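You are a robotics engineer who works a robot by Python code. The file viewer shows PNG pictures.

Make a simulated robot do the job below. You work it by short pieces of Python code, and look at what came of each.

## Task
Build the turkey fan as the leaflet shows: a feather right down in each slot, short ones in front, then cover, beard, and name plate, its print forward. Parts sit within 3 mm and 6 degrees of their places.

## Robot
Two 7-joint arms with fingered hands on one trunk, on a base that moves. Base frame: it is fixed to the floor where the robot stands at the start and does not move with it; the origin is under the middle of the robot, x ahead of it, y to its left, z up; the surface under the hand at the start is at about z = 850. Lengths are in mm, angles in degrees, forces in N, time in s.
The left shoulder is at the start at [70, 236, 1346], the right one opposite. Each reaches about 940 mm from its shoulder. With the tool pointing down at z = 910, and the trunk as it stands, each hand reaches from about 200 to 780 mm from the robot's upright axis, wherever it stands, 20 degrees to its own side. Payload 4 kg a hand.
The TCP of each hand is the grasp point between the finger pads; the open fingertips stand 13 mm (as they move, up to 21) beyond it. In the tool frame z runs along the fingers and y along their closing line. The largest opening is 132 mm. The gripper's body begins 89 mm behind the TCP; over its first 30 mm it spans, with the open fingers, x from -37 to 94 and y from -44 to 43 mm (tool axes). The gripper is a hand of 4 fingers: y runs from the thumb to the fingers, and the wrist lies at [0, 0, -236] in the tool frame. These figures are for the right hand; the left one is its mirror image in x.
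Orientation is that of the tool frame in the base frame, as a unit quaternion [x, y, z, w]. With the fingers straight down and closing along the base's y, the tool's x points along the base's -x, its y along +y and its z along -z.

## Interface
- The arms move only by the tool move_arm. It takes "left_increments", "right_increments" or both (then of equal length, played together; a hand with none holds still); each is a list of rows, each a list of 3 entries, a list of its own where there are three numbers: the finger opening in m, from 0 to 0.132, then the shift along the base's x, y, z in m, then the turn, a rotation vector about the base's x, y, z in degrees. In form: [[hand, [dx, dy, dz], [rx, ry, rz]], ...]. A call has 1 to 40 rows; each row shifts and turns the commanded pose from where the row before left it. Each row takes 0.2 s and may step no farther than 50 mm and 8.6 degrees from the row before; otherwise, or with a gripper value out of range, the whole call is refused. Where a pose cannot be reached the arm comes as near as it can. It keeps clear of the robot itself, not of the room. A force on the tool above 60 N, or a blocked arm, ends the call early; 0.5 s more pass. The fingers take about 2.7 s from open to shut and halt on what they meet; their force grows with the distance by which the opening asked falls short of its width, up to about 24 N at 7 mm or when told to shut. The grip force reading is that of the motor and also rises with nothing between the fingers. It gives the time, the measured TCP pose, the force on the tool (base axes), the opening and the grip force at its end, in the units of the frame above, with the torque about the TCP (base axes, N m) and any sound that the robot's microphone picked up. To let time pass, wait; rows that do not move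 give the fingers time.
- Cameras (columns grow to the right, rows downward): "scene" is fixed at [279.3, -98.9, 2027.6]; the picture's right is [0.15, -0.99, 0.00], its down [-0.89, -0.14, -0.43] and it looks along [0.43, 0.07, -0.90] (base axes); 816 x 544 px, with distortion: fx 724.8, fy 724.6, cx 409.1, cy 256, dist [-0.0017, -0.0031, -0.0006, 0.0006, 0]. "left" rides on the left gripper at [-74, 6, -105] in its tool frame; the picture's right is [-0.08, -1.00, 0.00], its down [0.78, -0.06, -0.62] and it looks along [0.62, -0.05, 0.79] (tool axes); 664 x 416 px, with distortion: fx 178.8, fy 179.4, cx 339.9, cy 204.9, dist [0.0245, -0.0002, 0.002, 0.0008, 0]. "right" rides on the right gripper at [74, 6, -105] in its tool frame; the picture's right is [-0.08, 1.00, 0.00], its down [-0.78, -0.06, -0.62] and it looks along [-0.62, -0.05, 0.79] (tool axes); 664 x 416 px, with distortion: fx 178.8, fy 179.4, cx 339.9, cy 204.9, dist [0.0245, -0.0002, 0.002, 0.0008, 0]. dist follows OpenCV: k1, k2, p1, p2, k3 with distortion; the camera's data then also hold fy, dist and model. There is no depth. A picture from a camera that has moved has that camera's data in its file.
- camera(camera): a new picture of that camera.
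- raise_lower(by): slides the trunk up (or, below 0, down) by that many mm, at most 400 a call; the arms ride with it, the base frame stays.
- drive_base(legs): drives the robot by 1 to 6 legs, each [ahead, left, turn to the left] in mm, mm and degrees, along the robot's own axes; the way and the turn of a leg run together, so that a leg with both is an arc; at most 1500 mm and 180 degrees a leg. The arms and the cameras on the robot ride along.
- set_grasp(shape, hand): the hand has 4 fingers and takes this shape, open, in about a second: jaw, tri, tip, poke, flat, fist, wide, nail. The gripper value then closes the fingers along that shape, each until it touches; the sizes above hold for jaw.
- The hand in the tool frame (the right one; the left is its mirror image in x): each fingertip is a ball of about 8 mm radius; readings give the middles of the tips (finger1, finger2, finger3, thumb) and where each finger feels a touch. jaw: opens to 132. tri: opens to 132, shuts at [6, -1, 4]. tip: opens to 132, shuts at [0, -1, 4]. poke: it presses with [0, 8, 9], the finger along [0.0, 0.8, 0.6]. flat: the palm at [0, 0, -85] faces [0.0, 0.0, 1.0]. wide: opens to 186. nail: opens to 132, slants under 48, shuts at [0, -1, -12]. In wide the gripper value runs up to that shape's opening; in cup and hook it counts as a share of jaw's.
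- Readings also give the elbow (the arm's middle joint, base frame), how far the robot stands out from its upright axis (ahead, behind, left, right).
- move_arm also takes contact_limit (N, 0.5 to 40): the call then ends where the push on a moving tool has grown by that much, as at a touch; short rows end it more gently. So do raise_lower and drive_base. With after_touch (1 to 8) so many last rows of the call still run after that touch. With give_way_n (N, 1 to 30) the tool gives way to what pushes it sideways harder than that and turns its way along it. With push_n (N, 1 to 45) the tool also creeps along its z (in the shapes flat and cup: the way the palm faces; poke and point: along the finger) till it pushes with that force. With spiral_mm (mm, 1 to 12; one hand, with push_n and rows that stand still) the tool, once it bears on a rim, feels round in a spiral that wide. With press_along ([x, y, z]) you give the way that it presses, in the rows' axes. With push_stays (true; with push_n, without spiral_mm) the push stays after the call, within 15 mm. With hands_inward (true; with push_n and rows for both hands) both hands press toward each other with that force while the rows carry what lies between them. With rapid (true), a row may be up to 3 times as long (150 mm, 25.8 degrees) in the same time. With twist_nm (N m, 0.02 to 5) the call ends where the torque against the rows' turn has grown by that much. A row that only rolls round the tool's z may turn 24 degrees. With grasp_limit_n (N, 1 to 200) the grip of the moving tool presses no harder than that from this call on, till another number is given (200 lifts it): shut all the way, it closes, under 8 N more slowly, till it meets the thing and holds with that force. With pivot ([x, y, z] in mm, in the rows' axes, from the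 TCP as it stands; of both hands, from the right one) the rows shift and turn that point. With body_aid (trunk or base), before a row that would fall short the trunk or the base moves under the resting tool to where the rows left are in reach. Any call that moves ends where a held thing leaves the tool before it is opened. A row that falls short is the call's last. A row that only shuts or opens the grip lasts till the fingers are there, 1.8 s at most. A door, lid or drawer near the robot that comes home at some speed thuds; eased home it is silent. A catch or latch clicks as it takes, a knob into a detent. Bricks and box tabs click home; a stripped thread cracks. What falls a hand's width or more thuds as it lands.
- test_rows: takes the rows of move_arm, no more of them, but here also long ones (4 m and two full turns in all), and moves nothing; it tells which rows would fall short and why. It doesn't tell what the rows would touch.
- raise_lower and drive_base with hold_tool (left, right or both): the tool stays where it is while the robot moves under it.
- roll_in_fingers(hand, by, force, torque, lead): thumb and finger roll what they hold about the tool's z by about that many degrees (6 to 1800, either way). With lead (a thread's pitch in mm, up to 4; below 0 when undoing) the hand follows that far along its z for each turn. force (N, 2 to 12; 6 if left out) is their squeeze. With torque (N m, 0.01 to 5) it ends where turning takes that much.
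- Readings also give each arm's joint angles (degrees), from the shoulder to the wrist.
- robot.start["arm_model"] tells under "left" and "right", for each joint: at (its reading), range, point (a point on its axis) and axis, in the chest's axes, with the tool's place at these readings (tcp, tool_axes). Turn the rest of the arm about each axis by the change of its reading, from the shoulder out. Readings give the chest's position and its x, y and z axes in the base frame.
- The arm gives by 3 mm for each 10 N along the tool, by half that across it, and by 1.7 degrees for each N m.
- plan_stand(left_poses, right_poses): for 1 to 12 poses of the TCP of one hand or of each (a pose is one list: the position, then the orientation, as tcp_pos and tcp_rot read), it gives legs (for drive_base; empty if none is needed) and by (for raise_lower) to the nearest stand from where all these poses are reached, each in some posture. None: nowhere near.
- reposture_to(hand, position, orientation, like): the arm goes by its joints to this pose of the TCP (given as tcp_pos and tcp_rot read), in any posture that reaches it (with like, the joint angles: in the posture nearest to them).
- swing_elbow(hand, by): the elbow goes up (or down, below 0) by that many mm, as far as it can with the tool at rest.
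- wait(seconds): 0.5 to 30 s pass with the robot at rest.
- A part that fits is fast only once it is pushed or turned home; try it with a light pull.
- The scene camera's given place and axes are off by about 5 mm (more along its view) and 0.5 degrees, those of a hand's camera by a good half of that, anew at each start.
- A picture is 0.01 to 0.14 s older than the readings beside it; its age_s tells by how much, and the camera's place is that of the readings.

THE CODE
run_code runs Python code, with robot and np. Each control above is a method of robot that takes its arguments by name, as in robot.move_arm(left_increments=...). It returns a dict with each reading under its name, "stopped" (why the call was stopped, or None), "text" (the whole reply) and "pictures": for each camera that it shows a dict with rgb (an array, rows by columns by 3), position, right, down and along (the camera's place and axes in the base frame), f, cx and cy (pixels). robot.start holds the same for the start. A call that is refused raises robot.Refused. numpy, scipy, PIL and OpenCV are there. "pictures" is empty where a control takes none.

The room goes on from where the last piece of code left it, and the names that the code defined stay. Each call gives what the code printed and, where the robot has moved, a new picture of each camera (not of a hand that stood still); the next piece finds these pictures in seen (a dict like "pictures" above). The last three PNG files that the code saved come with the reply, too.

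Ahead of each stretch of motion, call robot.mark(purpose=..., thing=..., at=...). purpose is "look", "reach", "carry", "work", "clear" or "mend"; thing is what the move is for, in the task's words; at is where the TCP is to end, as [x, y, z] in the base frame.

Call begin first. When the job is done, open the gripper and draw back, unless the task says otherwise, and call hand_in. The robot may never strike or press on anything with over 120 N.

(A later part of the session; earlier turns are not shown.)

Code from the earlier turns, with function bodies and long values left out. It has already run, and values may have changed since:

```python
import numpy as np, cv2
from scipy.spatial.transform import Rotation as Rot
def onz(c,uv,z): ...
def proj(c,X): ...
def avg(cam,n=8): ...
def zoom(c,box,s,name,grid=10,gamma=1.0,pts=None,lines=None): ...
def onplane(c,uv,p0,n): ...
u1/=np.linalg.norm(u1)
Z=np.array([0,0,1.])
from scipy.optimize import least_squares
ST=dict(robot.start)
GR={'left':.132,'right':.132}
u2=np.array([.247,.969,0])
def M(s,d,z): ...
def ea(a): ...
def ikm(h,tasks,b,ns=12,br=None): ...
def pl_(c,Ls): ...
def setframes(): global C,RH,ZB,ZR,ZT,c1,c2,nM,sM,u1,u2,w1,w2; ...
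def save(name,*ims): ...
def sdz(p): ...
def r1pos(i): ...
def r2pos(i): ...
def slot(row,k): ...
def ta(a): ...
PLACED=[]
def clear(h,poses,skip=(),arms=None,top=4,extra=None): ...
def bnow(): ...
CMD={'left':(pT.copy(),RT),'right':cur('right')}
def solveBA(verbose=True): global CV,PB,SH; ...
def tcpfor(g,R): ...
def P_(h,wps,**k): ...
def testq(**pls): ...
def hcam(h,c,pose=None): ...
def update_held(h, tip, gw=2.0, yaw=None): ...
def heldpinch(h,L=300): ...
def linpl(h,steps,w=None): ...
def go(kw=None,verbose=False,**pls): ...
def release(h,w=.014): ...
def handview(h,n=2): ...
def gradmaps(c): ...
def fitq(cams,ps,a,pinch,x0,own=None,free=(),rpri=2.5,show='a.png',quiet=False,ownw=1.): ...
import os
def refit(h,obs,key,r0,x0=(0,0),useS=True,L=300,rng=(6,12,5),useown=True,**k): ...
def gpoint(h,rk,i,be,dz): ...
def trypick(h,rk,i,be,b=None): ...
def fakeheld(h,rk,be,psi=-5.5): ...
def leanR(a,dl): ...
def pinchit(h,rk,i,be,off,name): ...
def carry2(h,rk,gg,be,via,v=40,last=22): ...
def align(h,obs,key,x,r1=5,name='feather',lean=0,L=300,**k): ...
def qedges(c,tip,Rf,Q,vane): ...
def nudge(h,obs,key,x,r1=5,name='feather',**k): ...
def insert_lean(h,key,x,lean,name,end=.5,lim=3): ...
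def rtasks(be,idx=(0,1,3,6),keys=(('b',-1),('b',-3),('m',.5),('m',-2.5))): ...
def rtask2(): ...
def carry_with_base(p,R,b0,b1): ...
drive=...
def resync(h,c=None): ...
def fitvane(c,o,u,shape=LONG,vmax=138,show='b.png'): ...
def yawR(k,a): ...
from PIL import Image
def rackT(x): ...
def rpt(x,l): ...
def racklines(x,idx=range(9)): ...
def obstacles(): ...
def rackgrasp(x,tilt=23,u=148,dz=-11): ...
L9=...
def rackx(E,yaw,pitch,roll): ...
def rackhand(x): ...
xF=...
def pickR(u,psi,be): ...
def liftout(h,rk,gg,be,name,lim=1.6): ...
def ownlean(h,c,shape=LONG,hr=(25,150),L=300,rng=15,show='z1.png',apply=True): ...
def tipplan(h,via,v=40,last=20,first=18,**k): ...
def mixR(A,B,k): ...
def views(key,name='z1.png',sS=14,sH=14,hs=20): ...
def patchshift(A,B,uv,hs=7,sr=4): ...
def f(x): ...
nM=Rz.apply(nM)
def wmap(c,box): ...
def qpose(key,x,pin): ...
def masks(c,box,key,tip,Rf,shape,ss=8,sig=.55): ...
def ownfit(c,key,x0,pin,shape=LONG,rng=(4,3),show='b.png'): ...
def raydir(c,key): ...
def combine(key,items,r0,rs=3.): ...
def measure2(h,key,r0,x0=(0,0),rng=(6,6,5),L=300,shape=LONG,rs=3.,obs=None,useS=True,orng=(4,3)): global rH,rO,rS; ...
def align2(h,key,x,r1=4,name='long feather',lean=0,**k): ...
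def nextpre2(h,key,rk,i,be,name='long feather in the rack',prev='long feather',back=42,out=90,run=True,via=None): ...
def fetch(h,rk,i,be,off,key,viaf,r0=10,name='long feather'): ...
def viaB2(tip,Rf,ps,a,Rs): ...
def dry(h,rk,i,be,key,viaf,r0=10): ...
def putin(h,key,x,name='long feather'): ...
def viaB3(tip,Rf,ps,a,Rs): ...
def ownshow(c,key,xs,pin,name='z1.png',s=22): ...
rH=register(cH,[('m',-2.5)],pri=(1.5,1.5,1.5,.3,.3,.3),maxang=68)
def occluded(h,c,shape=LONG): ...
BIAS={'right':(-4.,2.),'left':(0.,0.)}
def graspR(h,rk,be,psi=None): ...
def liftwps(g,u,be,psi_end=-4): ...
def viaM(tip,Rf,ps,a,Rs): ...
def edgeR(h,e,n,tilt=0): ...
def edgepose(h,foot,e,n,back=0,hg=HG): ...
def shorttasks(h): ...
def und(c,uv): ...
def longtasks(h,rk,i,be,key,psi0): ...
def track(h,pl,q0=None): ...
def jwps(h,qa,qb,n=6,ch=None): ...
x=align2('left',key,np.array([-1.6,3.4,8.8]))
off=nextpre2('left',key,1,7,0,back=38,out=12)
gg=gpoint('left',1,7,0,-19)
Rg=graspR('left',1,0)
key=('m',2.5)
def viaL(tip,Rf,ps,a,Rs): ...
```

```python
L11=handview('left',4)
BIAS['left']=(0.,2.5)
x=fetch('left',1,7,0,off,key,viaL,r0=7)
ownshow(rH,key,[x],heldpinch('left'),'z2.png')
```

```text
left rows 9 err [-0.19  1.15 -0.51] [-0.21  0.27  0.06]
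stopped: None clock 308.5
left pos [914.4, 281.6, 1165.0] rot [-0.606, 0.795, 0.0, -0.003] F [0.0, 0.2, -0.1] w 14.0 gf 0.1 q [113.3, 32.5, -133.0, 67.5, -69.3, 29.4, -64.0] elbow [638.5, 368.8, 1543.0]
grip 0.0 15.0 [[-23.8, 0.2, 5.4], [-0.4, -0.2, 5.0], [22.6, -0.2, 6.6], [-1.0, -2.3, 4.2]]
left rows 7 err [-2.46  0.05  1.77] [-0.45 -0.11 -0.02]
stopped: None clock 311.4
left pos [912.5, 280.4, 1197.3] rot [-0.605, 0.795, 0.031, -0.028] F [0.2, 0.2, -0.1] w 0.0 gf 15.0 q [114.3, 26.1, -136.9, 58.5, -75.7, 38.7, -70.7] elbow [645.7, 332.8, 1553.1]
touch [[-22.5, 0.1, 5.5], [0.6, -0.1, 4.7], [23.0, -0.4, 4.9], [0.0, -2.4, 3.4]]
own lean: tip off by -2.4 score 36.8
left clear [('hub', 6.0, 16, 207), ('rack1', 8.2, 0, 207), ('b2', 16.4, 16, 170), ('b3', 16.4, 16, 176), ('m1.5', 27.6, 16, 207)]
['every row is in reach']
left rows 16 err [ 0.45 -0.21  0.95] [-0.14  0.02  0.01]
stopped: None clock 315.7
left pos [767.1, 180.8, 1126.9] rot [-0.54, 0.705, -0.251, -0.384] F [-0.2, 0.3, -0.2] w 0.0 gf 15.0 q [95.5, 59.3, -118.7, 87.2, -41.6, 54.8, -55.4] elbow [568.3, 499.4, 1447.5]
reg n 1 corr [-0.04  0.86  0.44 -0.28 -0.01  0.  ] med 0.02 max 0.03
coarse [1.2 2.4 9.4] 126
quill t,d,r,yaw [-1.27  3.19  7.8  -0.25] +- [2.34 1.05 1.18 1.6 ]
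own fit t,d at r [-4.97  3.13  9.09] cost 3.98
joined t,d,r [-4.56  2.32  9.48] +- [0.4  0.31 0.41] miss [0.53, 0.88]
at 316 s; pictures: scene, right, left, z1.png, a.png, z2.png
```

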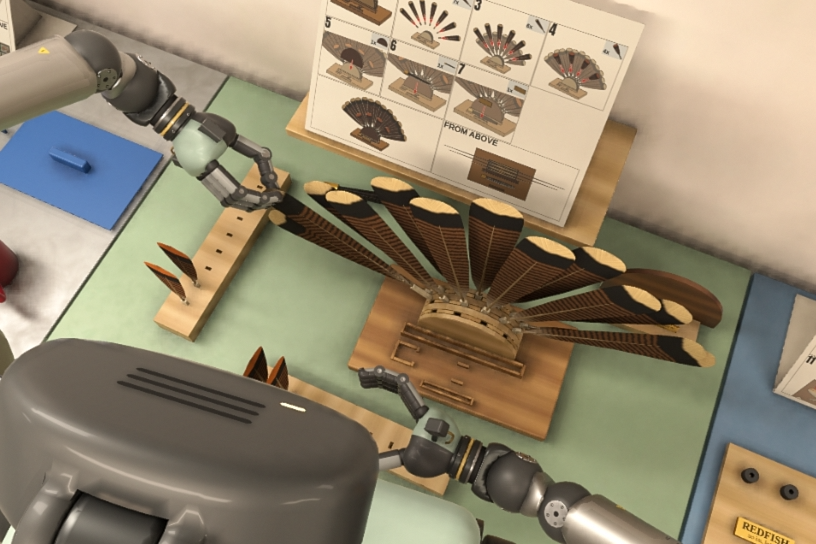

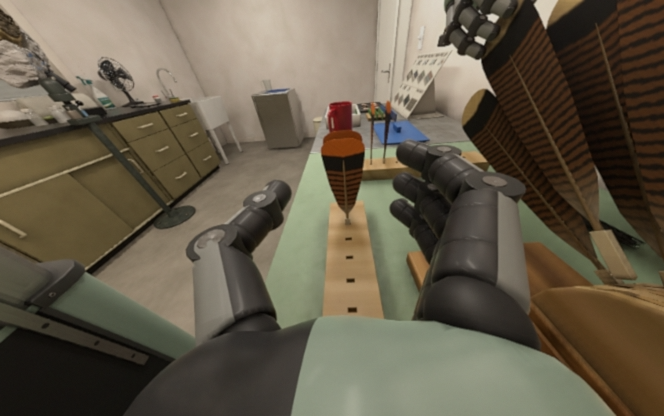

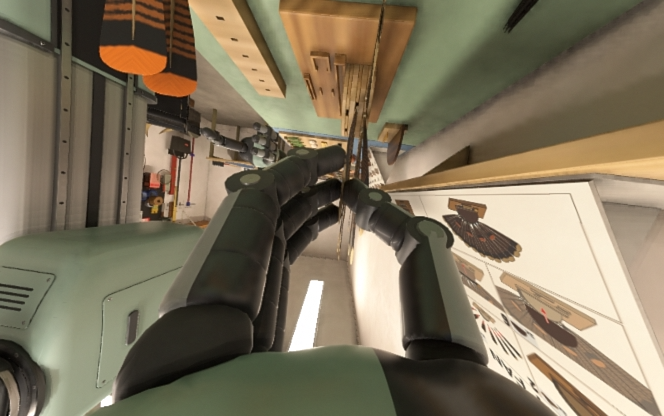

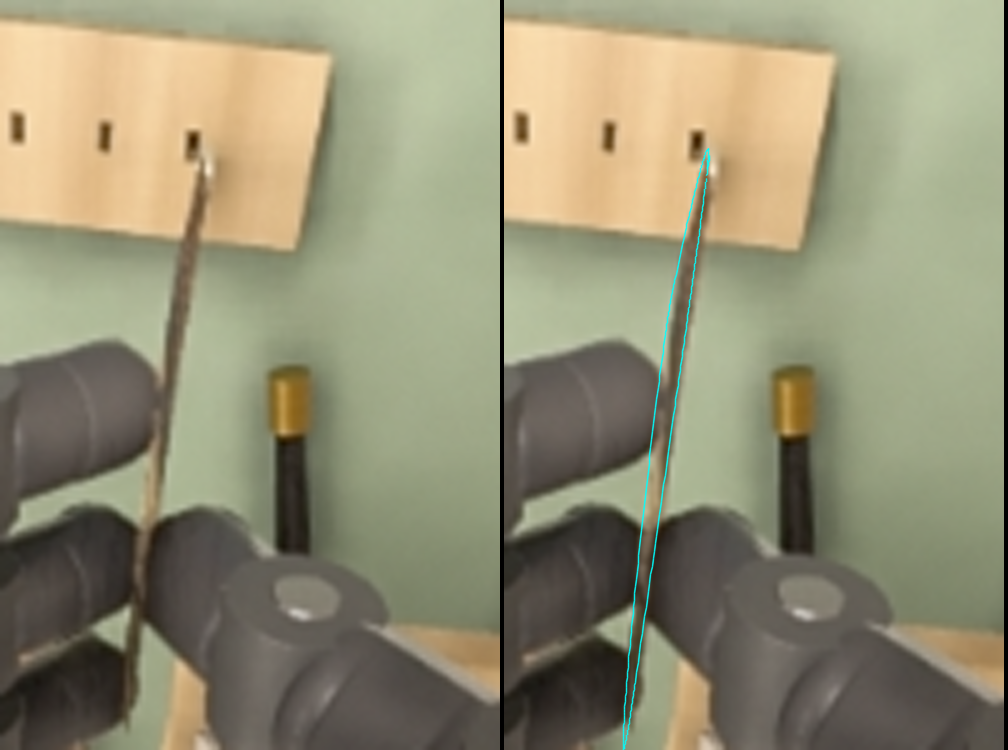

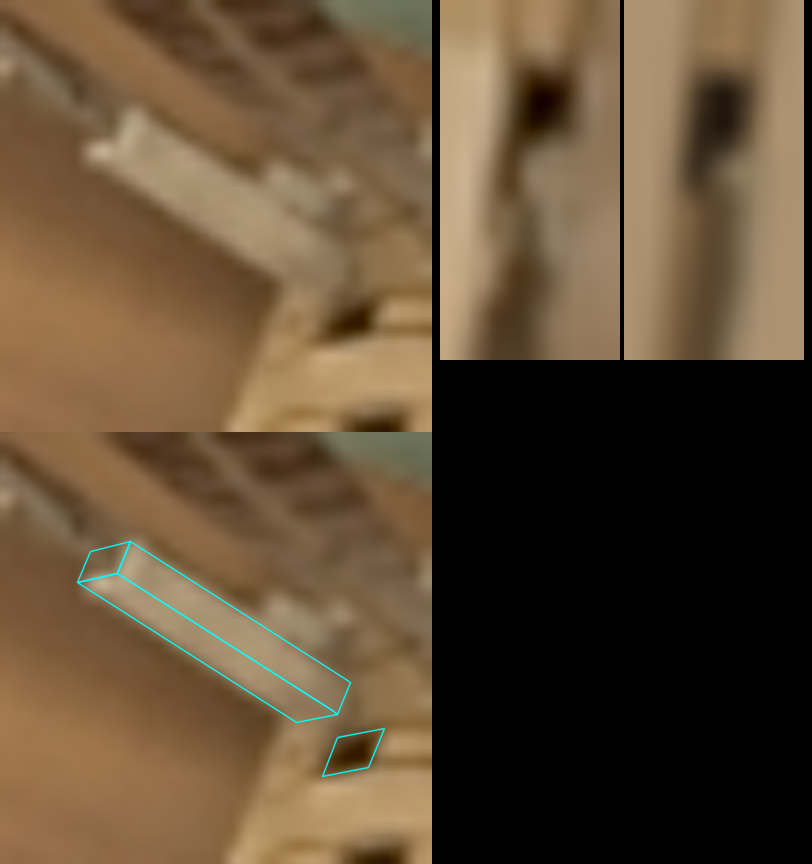

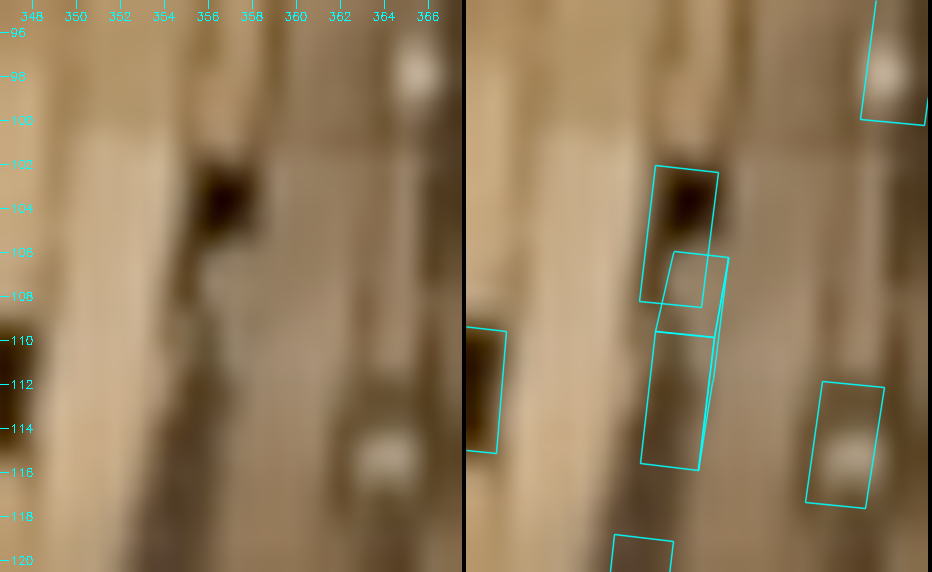

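```python
def nudge2(h,key,x,r1=4,name='long feather',**k):
    ps,a=slot(*key);update_held(h,ps+ta(a)*x[0]+nM*x[1]+ea(a)*x[2]);d=-ta(a)*x[0]-nM*x[1]+ea(a)*(r1-x[2]);n=max(1,int(np.ceil(np.linalg.norm(d)/3)))
    pl=linpl(h,[d/n]*n);robot.mark(purpose='carry',thing=name+' into its slot',at=pl[-1][0].tolist())
    go(**{h:pl});return measure2(h,key,r1,rng=(3,3,3),rs=1.5,orng=(3,2),**k)
x=nudge2('left',key,np.array([-4.2,2.1,9.3]))
ownshow(rH,key,[x],heldpinch('left'))
```

```text
left rows 3 err [-0.71  0.16  0.35] [-0.14  0.02  0.01]
stopped: None clock 316.7
left pos [763.5, 179.8, 1119.8] rot [-0.54, 0.705, -0.251, -0.384] F [-0.3, 1.5, 0.6] w 0.0 gf 14.6 q [94.5, 59.5, -118.5, 87.7, -41.0, 54.1, -55.4] elbow [568.9, 500.8, 1442.5]
reg n 1 corr [-0.18  0.71  0.36 -0.23 -0.05 -0.02] med 0.02 max 0.03
coarse [ 0.  -2.4  4.6] 127
quill t,d,r,yaw [-2.15 -1.56  3.92 -0.03] +- [2.37 1.05 1.26 1.52]
own fit t,d at r [-0.25 -0.54  3.27] cost 3.88
joined t,d,r [-0.3  -0.67  2.98] +- [0.4  0.31 0.4 ] miss [0.1, 0.13]
at 317 s; pictures: scene, right, left, a.png, z1.png
```

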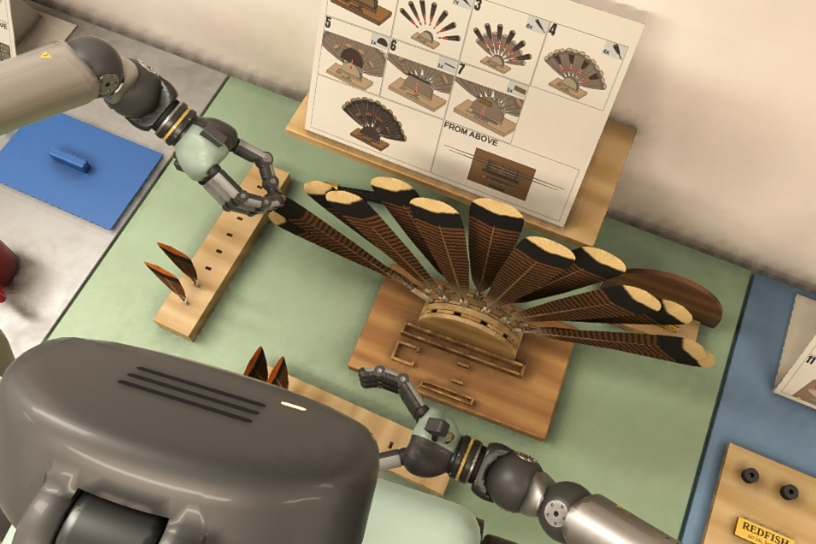

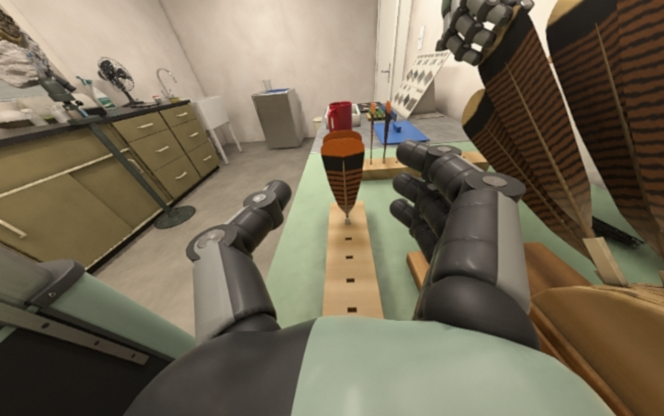

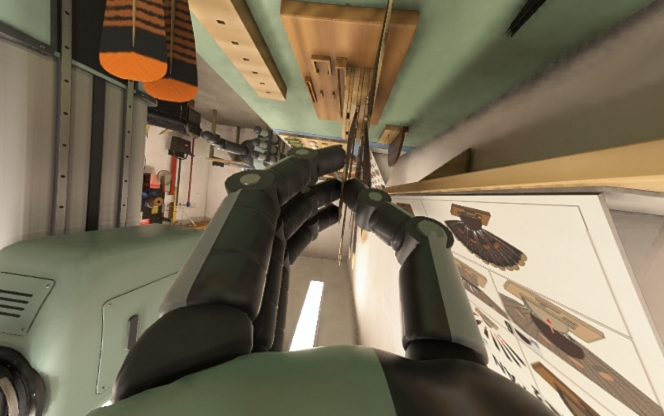

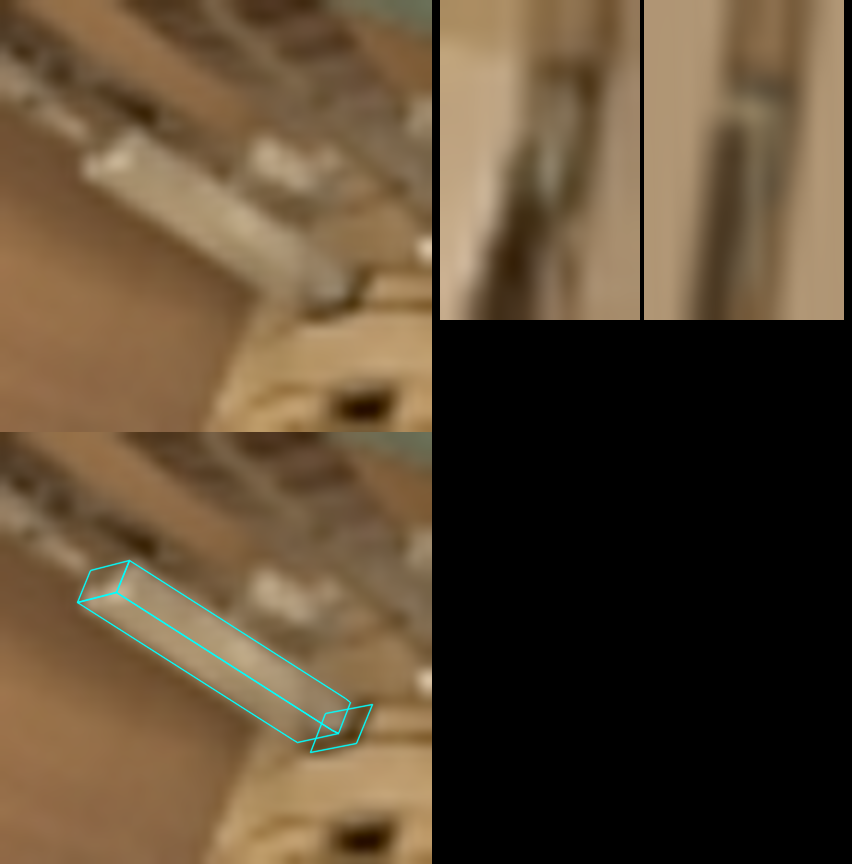

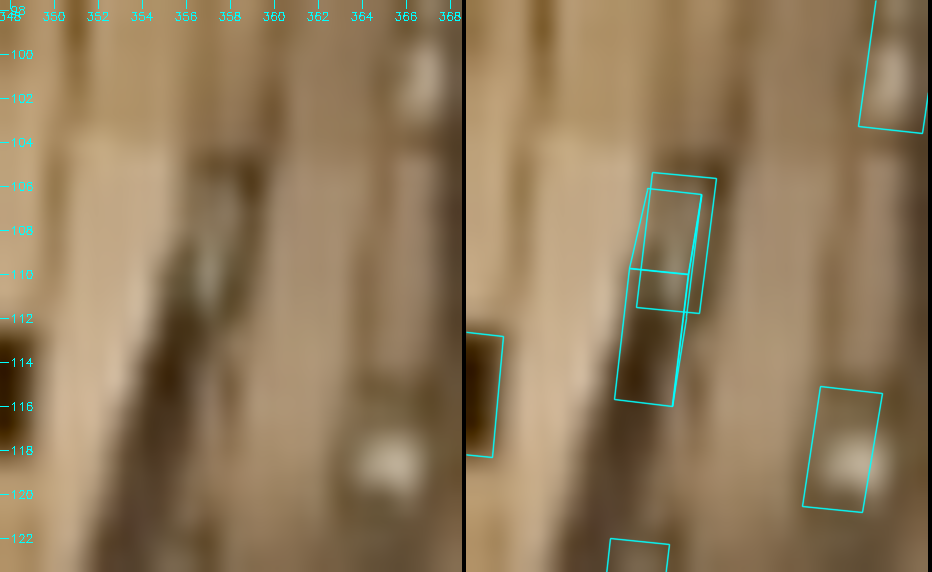

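```python
L12=rH
ok=putin('left',key,np.array([.1,-.7,2.9]))
cR=hcam('right',avg('right',3));R12=cR
zoom(cR,(540,200,664,330),8,'z2.png',gamma=.8)
zoom(cR,(300,110,400,330),5,'z3.png',lines=pl_(cR,racklines(xF,[7,8])),pts=[proj(cR,r2pos(i)) for i in range(9)])
```

```text
left rows 18 err [-0.45  5.28  6.37] [-0.14  0.02  0.01]
stopped: stopped in row 15 (left hand): the force on the tool changed by as much as was asked; the commanded pose now lies on the row's line, as far along as the tool got clock 320.1
left pos [758.7, 157.8, 1106.1] rot [-0.54, 0.705, -0.251, -0.384] F [0.1, 0.6, 1.0] w 0.0 gf 15.2 q [91.3, 58.0, -116.6, 88.6, -38.4, 51.3, -53.2] elbow [575.5, 492.0, 1434.1]
tip r by arm -23.2
['left_touch: [[-23.3, 0.1, 4.9], [-0.5, 0.4, 3.8], [22.9, -0.7, 5.0], [-0.1, -1.8, 4.0]]']
depth by readings -23.4
depths [(('m', 2.5), -23.2)]
at 320 s; pictures: scene, right, left, z1.png, z2.png, z3.png
```

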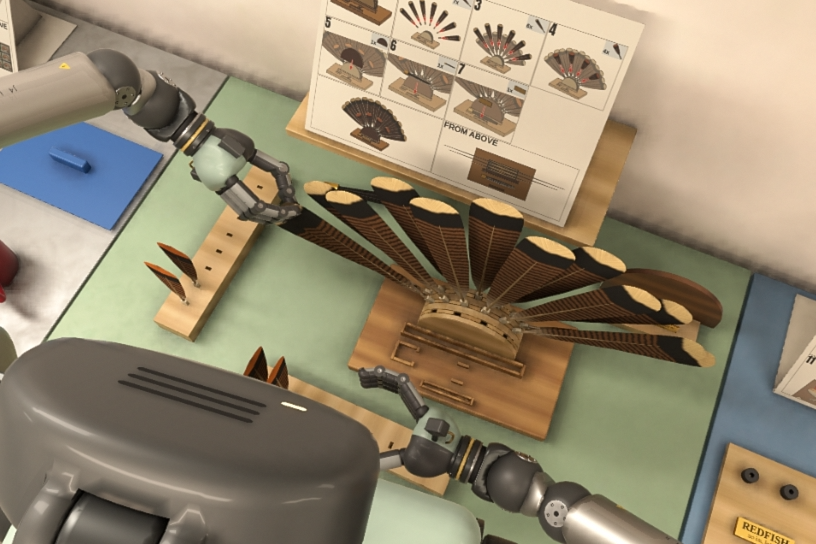

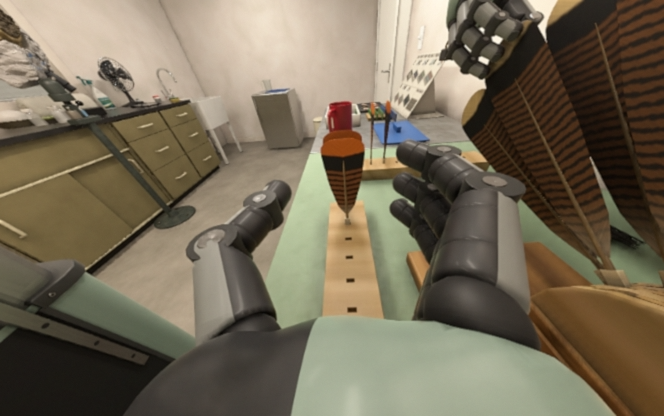

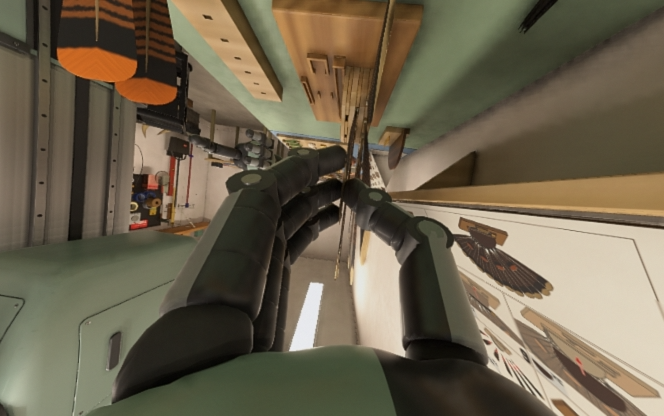

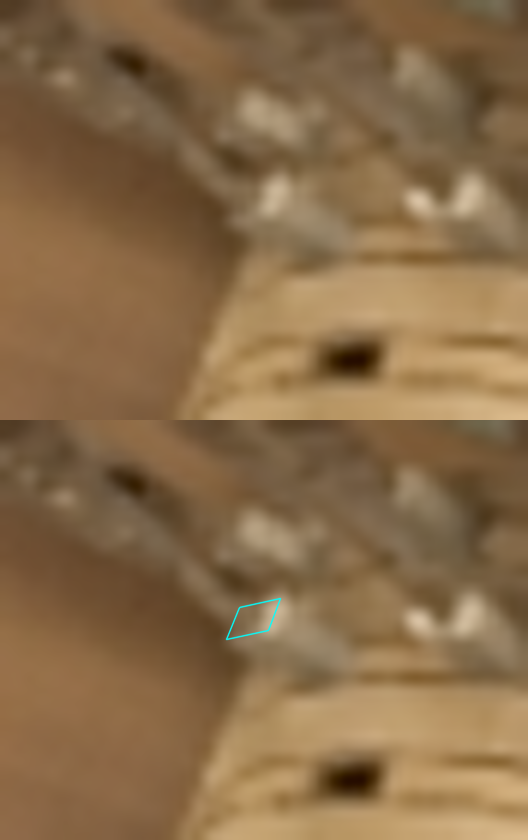

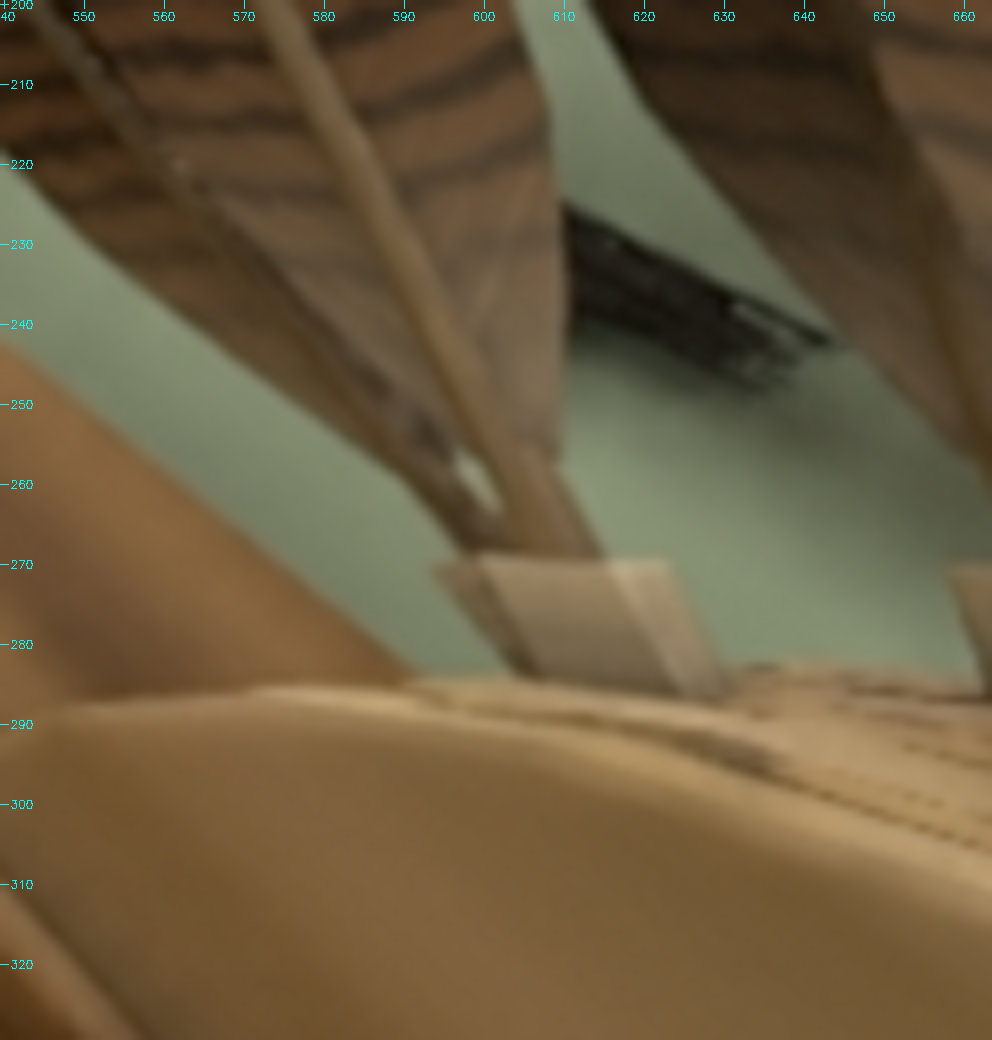

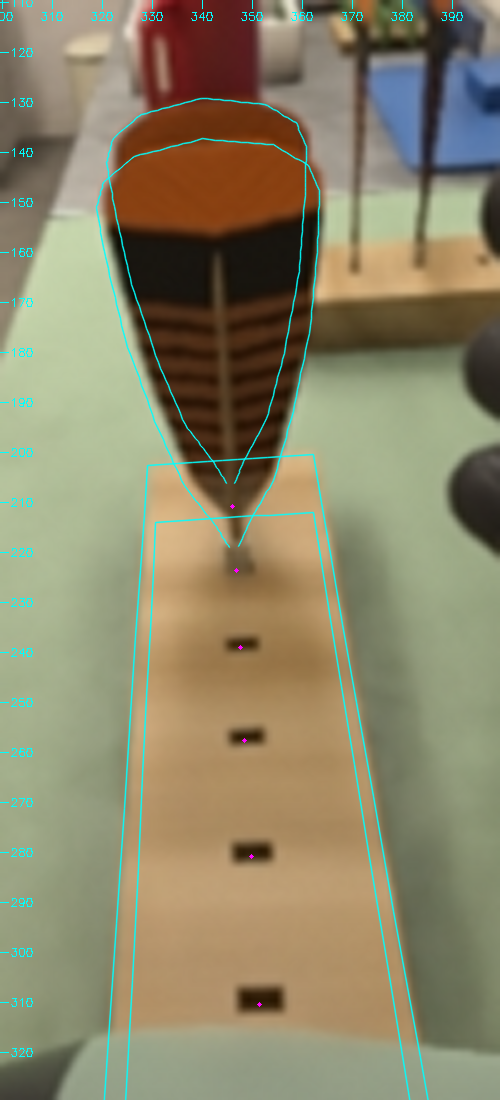

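```python
sA=CV['S'];onz1=lambda c,uv,z:np.ravel(onz(c,uv,z))
for nm,ub,ut in(('FL',(603.4,321.6),(606.4,317.8)),('FR',(689.6,352.5),(693.4,349.1))):
    b=onz1(sA,ub,ZT);z=least_squares(lambda x:proj(sA,b+Z*x[0])-ut,[20]).x[0];print(nm,sdz(b),z)
ZH=ZT+20
for nm,uv in(('hFL',(606.4,317.8)),('hFR',(693.4,349.1)),('slotL',(613.8,291.3)),('slotR',(699.8,321.7)),('plL',(628.6,314.8)),('plR',(675.3,331.7))):print(nm,sdz(onz1(sA,uv,ZH)),onz1(sA,uv,ZH))
ims=[]
for nm,c in(('R2',CV['R2']),('R0',CV['R0']),('L2',CV['L2']),('L12',L12),('L9',L9)):
    u=proj(c,M(-310,110,900));b=(max(0,int(u[0])-45),max(0,int(u[1])-40),min(664,int(u[0])+45),min(416,int(u[1])+40));zoom(c,b,5,'t.png',gamma=.7);ims.append(np.array(Image.open('t.png')))
save('z1.png',*ims[:3]);save('z2.png',*ims[3:]);os.remove('t.png')
zoom(sA,(270,100,420,240),8,'z3.png',gamma=.7)
```

```text
FL [-209.82   88.73  851.06] 19.281271468788514
FR [-360.06   86.72  851.06] 18.21817060509641
hFL [-210.3    88.28  871.06] [ 759.57 -362.35  871.06]
hFR [-359.67   85.92  871.06] [ 726.19 -507.96  871.06]
slotL [-209.98  140.6   871.06] [ 810.8  -372.92  871.06]
slotR [-359.94  138.14  871.06] [ 777.21 -519.09  871.06]
plL [-244.25  107.16  871.06] [ 770.97 -399.48  871.06]
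plR [-324.98  105.5   871.06] [ 752.55 -478.1   871.06]
at 320 s; pictures: z1.png, z2.png, z3.png
```

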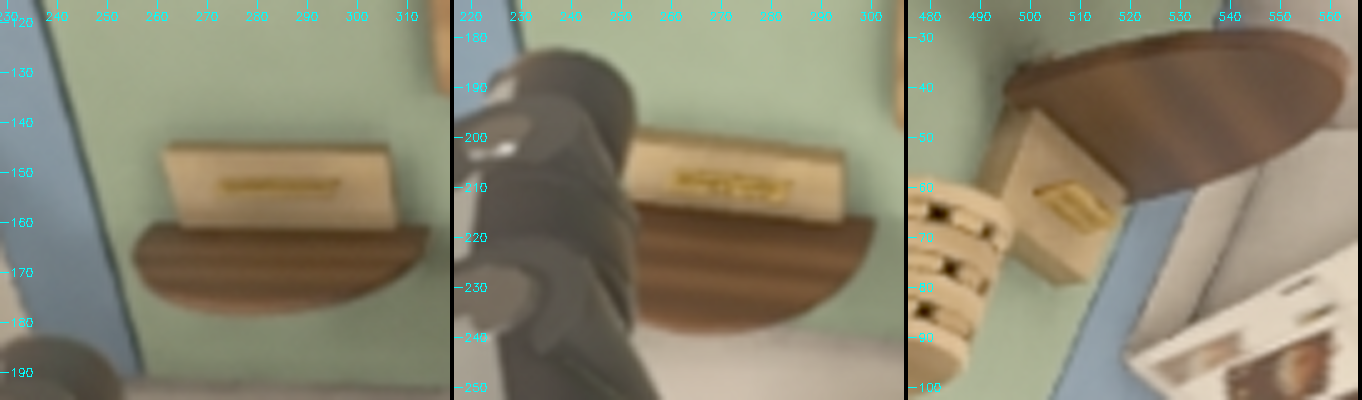

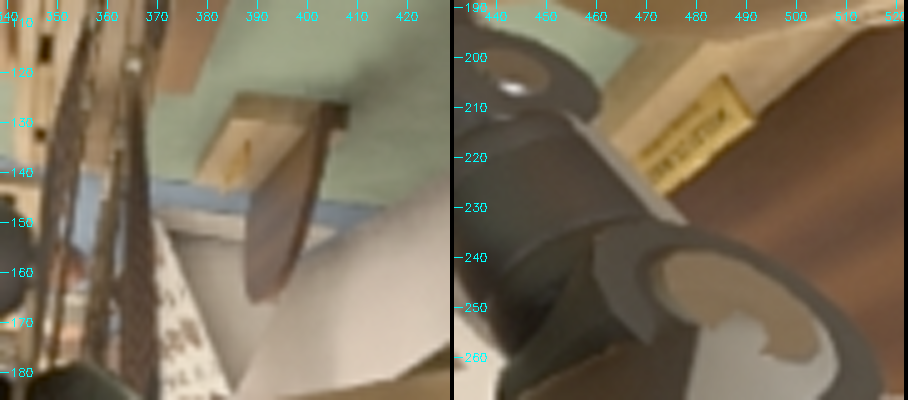

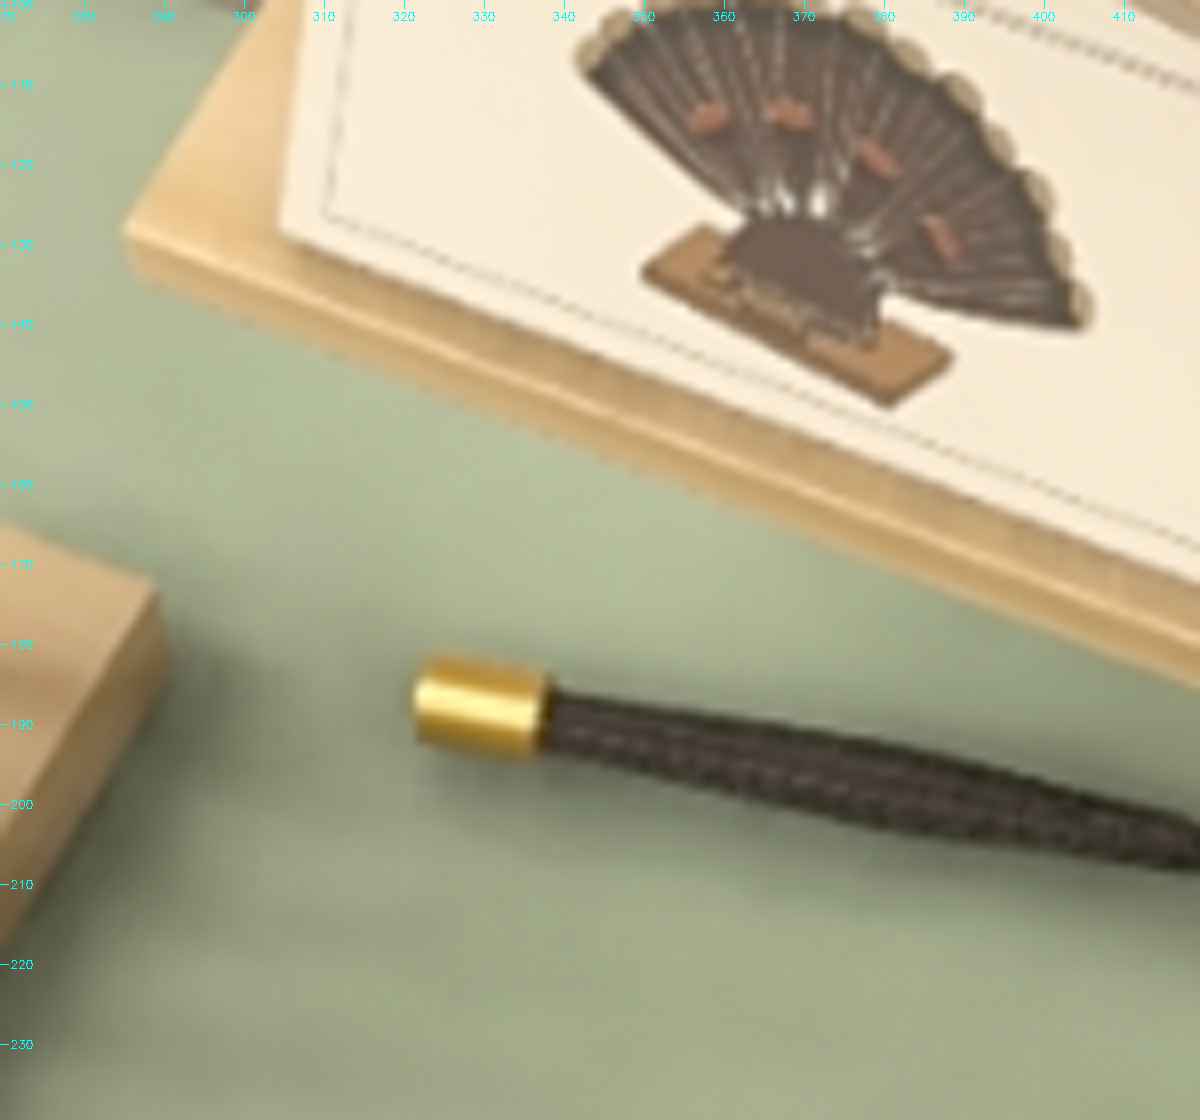

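```python
hFL,hFR=onz1(sA,(606.4,317.8),ZH),onz1(sA,(693.4,349.1),ZH);sL,sR=onz1(sA,(613.8,291.3),ZH),onz1(sA,(699.8,321.7),ZH)
sH=(hFL-hFR+sL-sR);sH/=np.linalg.norm(sH);nH=np.cross(sH,Z);print('holder yaw',np.degrees(np.arctan2(nH[1],nH[0])))
oH=(sL+sR)/2+nH*.7
P_c=np.array([np.ravel(onplane(sA,uv,oH,nH)) for uv in[(599.3,287.5),(605,280),(612,276),(625,272.2),(640,272),(660,275),(680,281.2),(700,291),(713,301),(719.3,311),(719.5,320),(712.3,327.6)]])
print(np.c_[(P_c-oH)@sH,P_c[:,2]].round(1))
# beard
for nm,uv in(('fer end',(322.3,187)),('fer inner',(337.5,189.2)),('mid',(380,198)),):print(nm,sdz(onz1(sA,uv,ZT+10)))
print('fer width',np.linalg.norm(onz1(sA,(331,181.7),ZT+10)-onz1(sA,(329,194),ZT+10)))
zoom(sA,(390,180,470,230),8,'z1.png',gamma=.7)
zoom(L11,(330,130,520,260),6,'z2.png',gamma=.8)
zoom(L9,(310,0,520,190),6,'z3.png',gamma=.8)
```

```text
holder yaw -12.928538772422387
[[ 99.6 864.9]
 [ 97.7 898.9]
 [ 91.1 921.1]
 [ 76.3 948.7]
 [ 56.3 966. ]
 [ 27.4 978.3]
 [ -4.  980.4]
 [-39.  971.6]
 [-66.  954.5]
 [-85.7 929.4]
 [-97.4 899.7]
 [-98.7 864.3]]
fer end [351.26 157.07 861.06]
fer inner [322.67 162.9  861.06]
mid [241.08 173.78 861.06]
fer width 26.92870301866269
at 320 s; pictures: z1.png, z2.png, z3.png
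```

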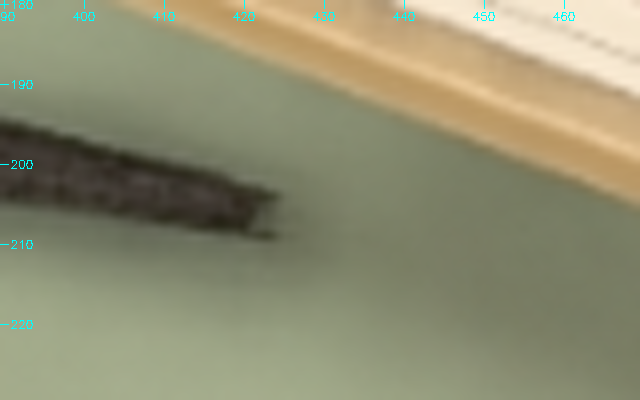

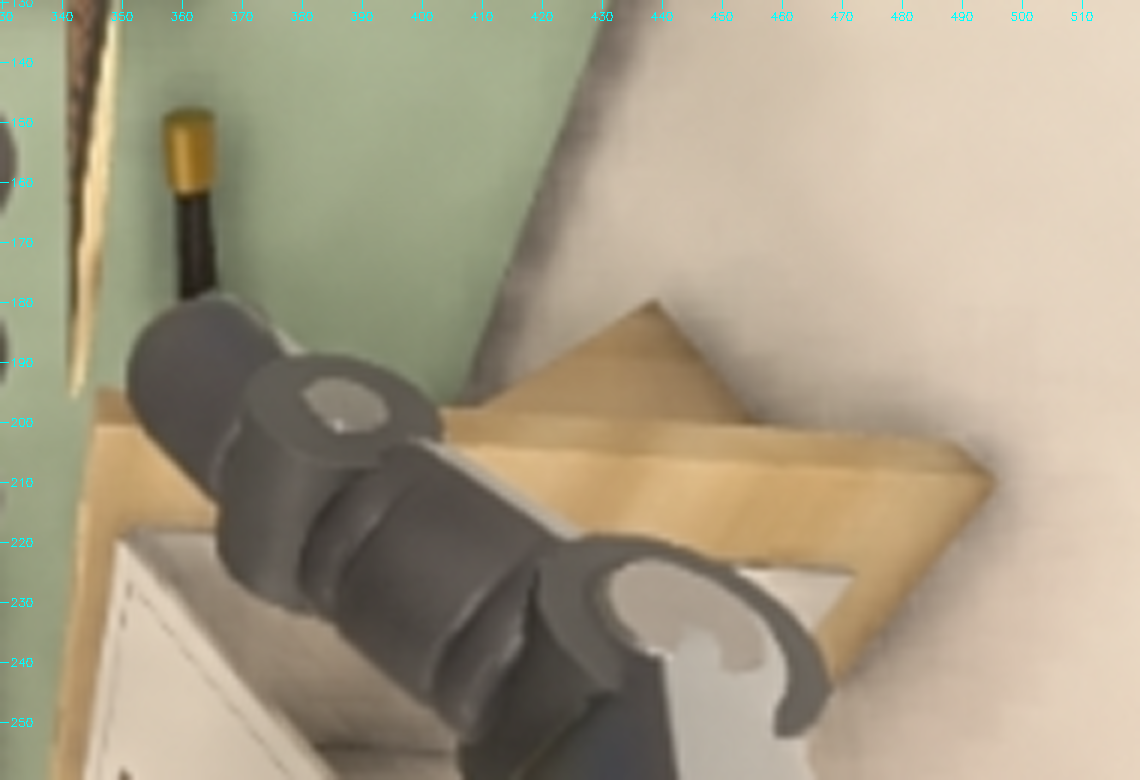

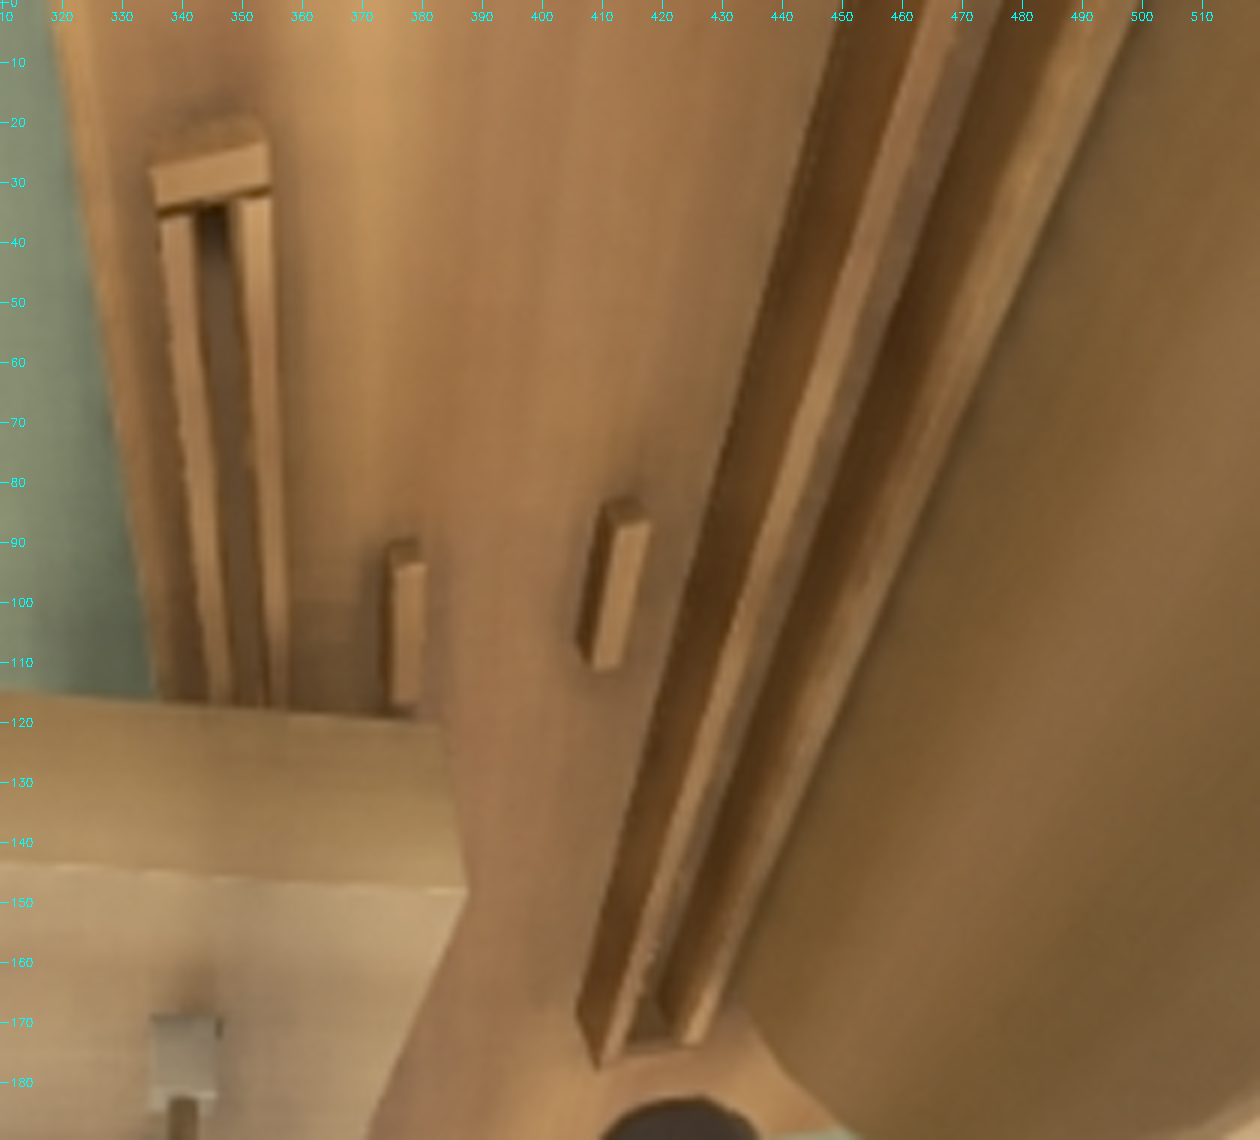

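```python
h='left';ps,a=slot(*key);p,R=CMD[h];p1=p+ea(a)*38
g0=GR[h];GR[h]=.014;PLACED.append(key)
pl=P_(h,[(p1,R),(p1+ea(a)*12-nM*60+Z*35,R*Rot.from_euler('z',-12,degrees=True),.025)],v=[20,35],blend=14);GR[h]=g0
clear(h,pl[3:],top=4)
B2=np.array([115,5,-9.])
for hh in('left','right'):print(hh,ikm(hh,shorttasks(hh),(*B2,1443),16,None)[0].round())
if testq(left=pl):
    robot.mark(purpose='clear',thing='long feather',at=pl[-1][0].tolist());release(h);r=go(left=pl)
    robot.mark(purpose='reach',thing='short feather in the front rack',at=CMD['right'][0].tolist())
    r=drive(B2,hold_tool='right')
```

```text
left clear [('m2.5', 6.8, 0, 45), ('b3', 32.8, 0, 45), ('b2', 39.4, 0, 45), ('shelf', 81.8, 0, 56)]
left [38. 32. 25. 35. 24. 27. 32. 29.]
right [44. 49. 41. 49. 33. 29. 32. 28.]
['every row is in reach']
open 14.7 [-0.7, -0.3, -0.4] []
left rows 7 err [-2.63 -0.02 -0.61] [-0.27 -0.13  0.01]
stopped: None clock 323.6
left pos [707.6, 210.9, 1167.9] rot [-0.61, 0.645, -0.211, -0.408] F [0.4, -0.1, 0.2] w 24.7 gf 0.1 q [100.6, 72.0, -115.6, 100.7, -51.5, 51.5, -45.8] elbow [509.3, 543.6, 1454.0]
base [117.8   4.8  -9.2] None
left [ 602.3  188.7 1169.1] [-5.61  2.45  0.59] [-0.31 -0.12  0.2 ]
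right [ 500.1   12.8 1039.5] [-0.91  1.24 -0.64] [0.03 0.09 0.19]
at 327 s; pictures: scene, right, left
```

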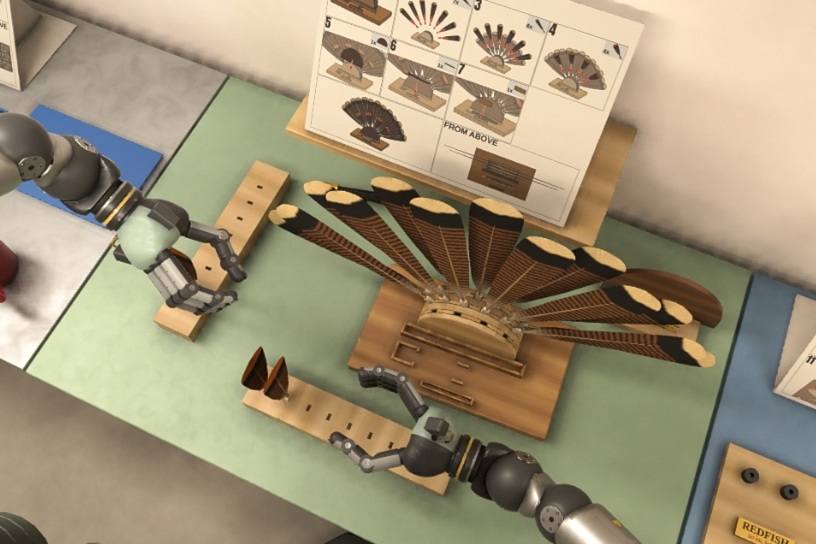

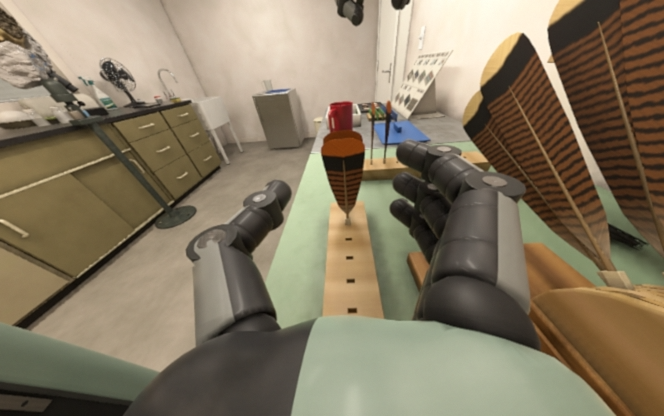

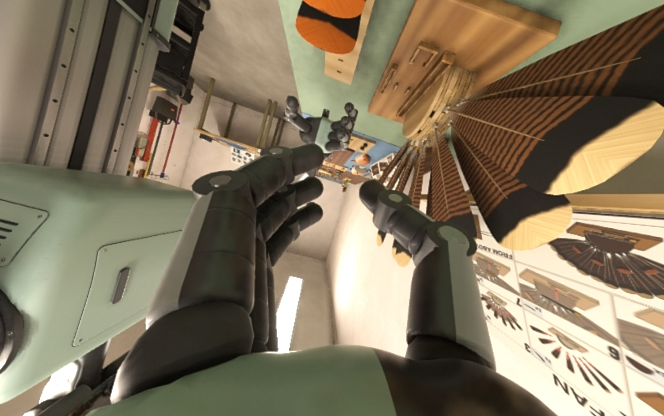

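```python
resync('left',seen['left']);resync('right',seen['right'])
tL=edgepose('left',r1pos(0)+Z*20,Z,u1,90)
q0=np.array(ST['left_joint angles']);sc,Q,A=ikm('left',[('',*tL)],bnow(),40,None);qT=Q[0];print(q0,qT.round(),sc)
J=jwps('left',q0,qT,6);print([j[0].round() for j in J])
plL=P_('left',[(j[0],j[1],g) for j,g in zip(J,(.03,.04,.05,.06,.07))]+[(*tL,.074)],v=45,w=8.3,blend=40)
A=track('left',plL);clear('left',plL,arms=A,top=5)
pre=edgepose('right',r2pos(7),Z,u2,32)
plR=P_('right',[(pre[0]-u2*30+Z*8,pre[1],.074),(*pre,.074)],v=[30,18],blend=20);clear('right',plR)
print(len(plL));testq(left=plL,right=plR)
```

```text
tcp by camera reading [ 602.76  189.54 1169.81] by arm [ 602.3  188.7 1169.1]
tcp by camera reading [ 499.94   12.12 1039.47] by arm [ 500.1   12.8 1039.5]
[ 100.7   72.  -115.6  100.8  -51.6   51.6  -45.8] [-34.   4.  42. 100. -42.  27.  99.] [27.03]
[array([ 596.,   66., 1181.]), array([ 580.,  -42., 1217.]), array([ 600.,  -82., 1265.]), array([ 664.,  -21., 1263.]), array([ 694.,  144., 1161.])]
left track margins [32, 33, 35, 38, 42, 42, 42, 42, 42, 42, 42, 42, 42, 42, 42, 42, 41, 41, 41, 42, 42, 42, 42, 39, 35, 32, 30, 28, 26, 25] end q [-41.  57. -25.  99.  55.  22. 145.]
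left clear [('r1_0', 21.1, 25, 32), ('m1.5', 25.6, 18, 30), ('b1', 43.9, 17, 30), ('b2', 44.2, 20, 30), ('m2.5', 45.8, 21, 30)]
right clear [('r2_7', 26.1, 8, 30), ('rack2', 33.6, 8, 69), ('r2_8', 60.3, 8, 30), ('table', 65.9, 8, 69)]
30
['every row is in reach']
at 327 s; pictures: scene
```

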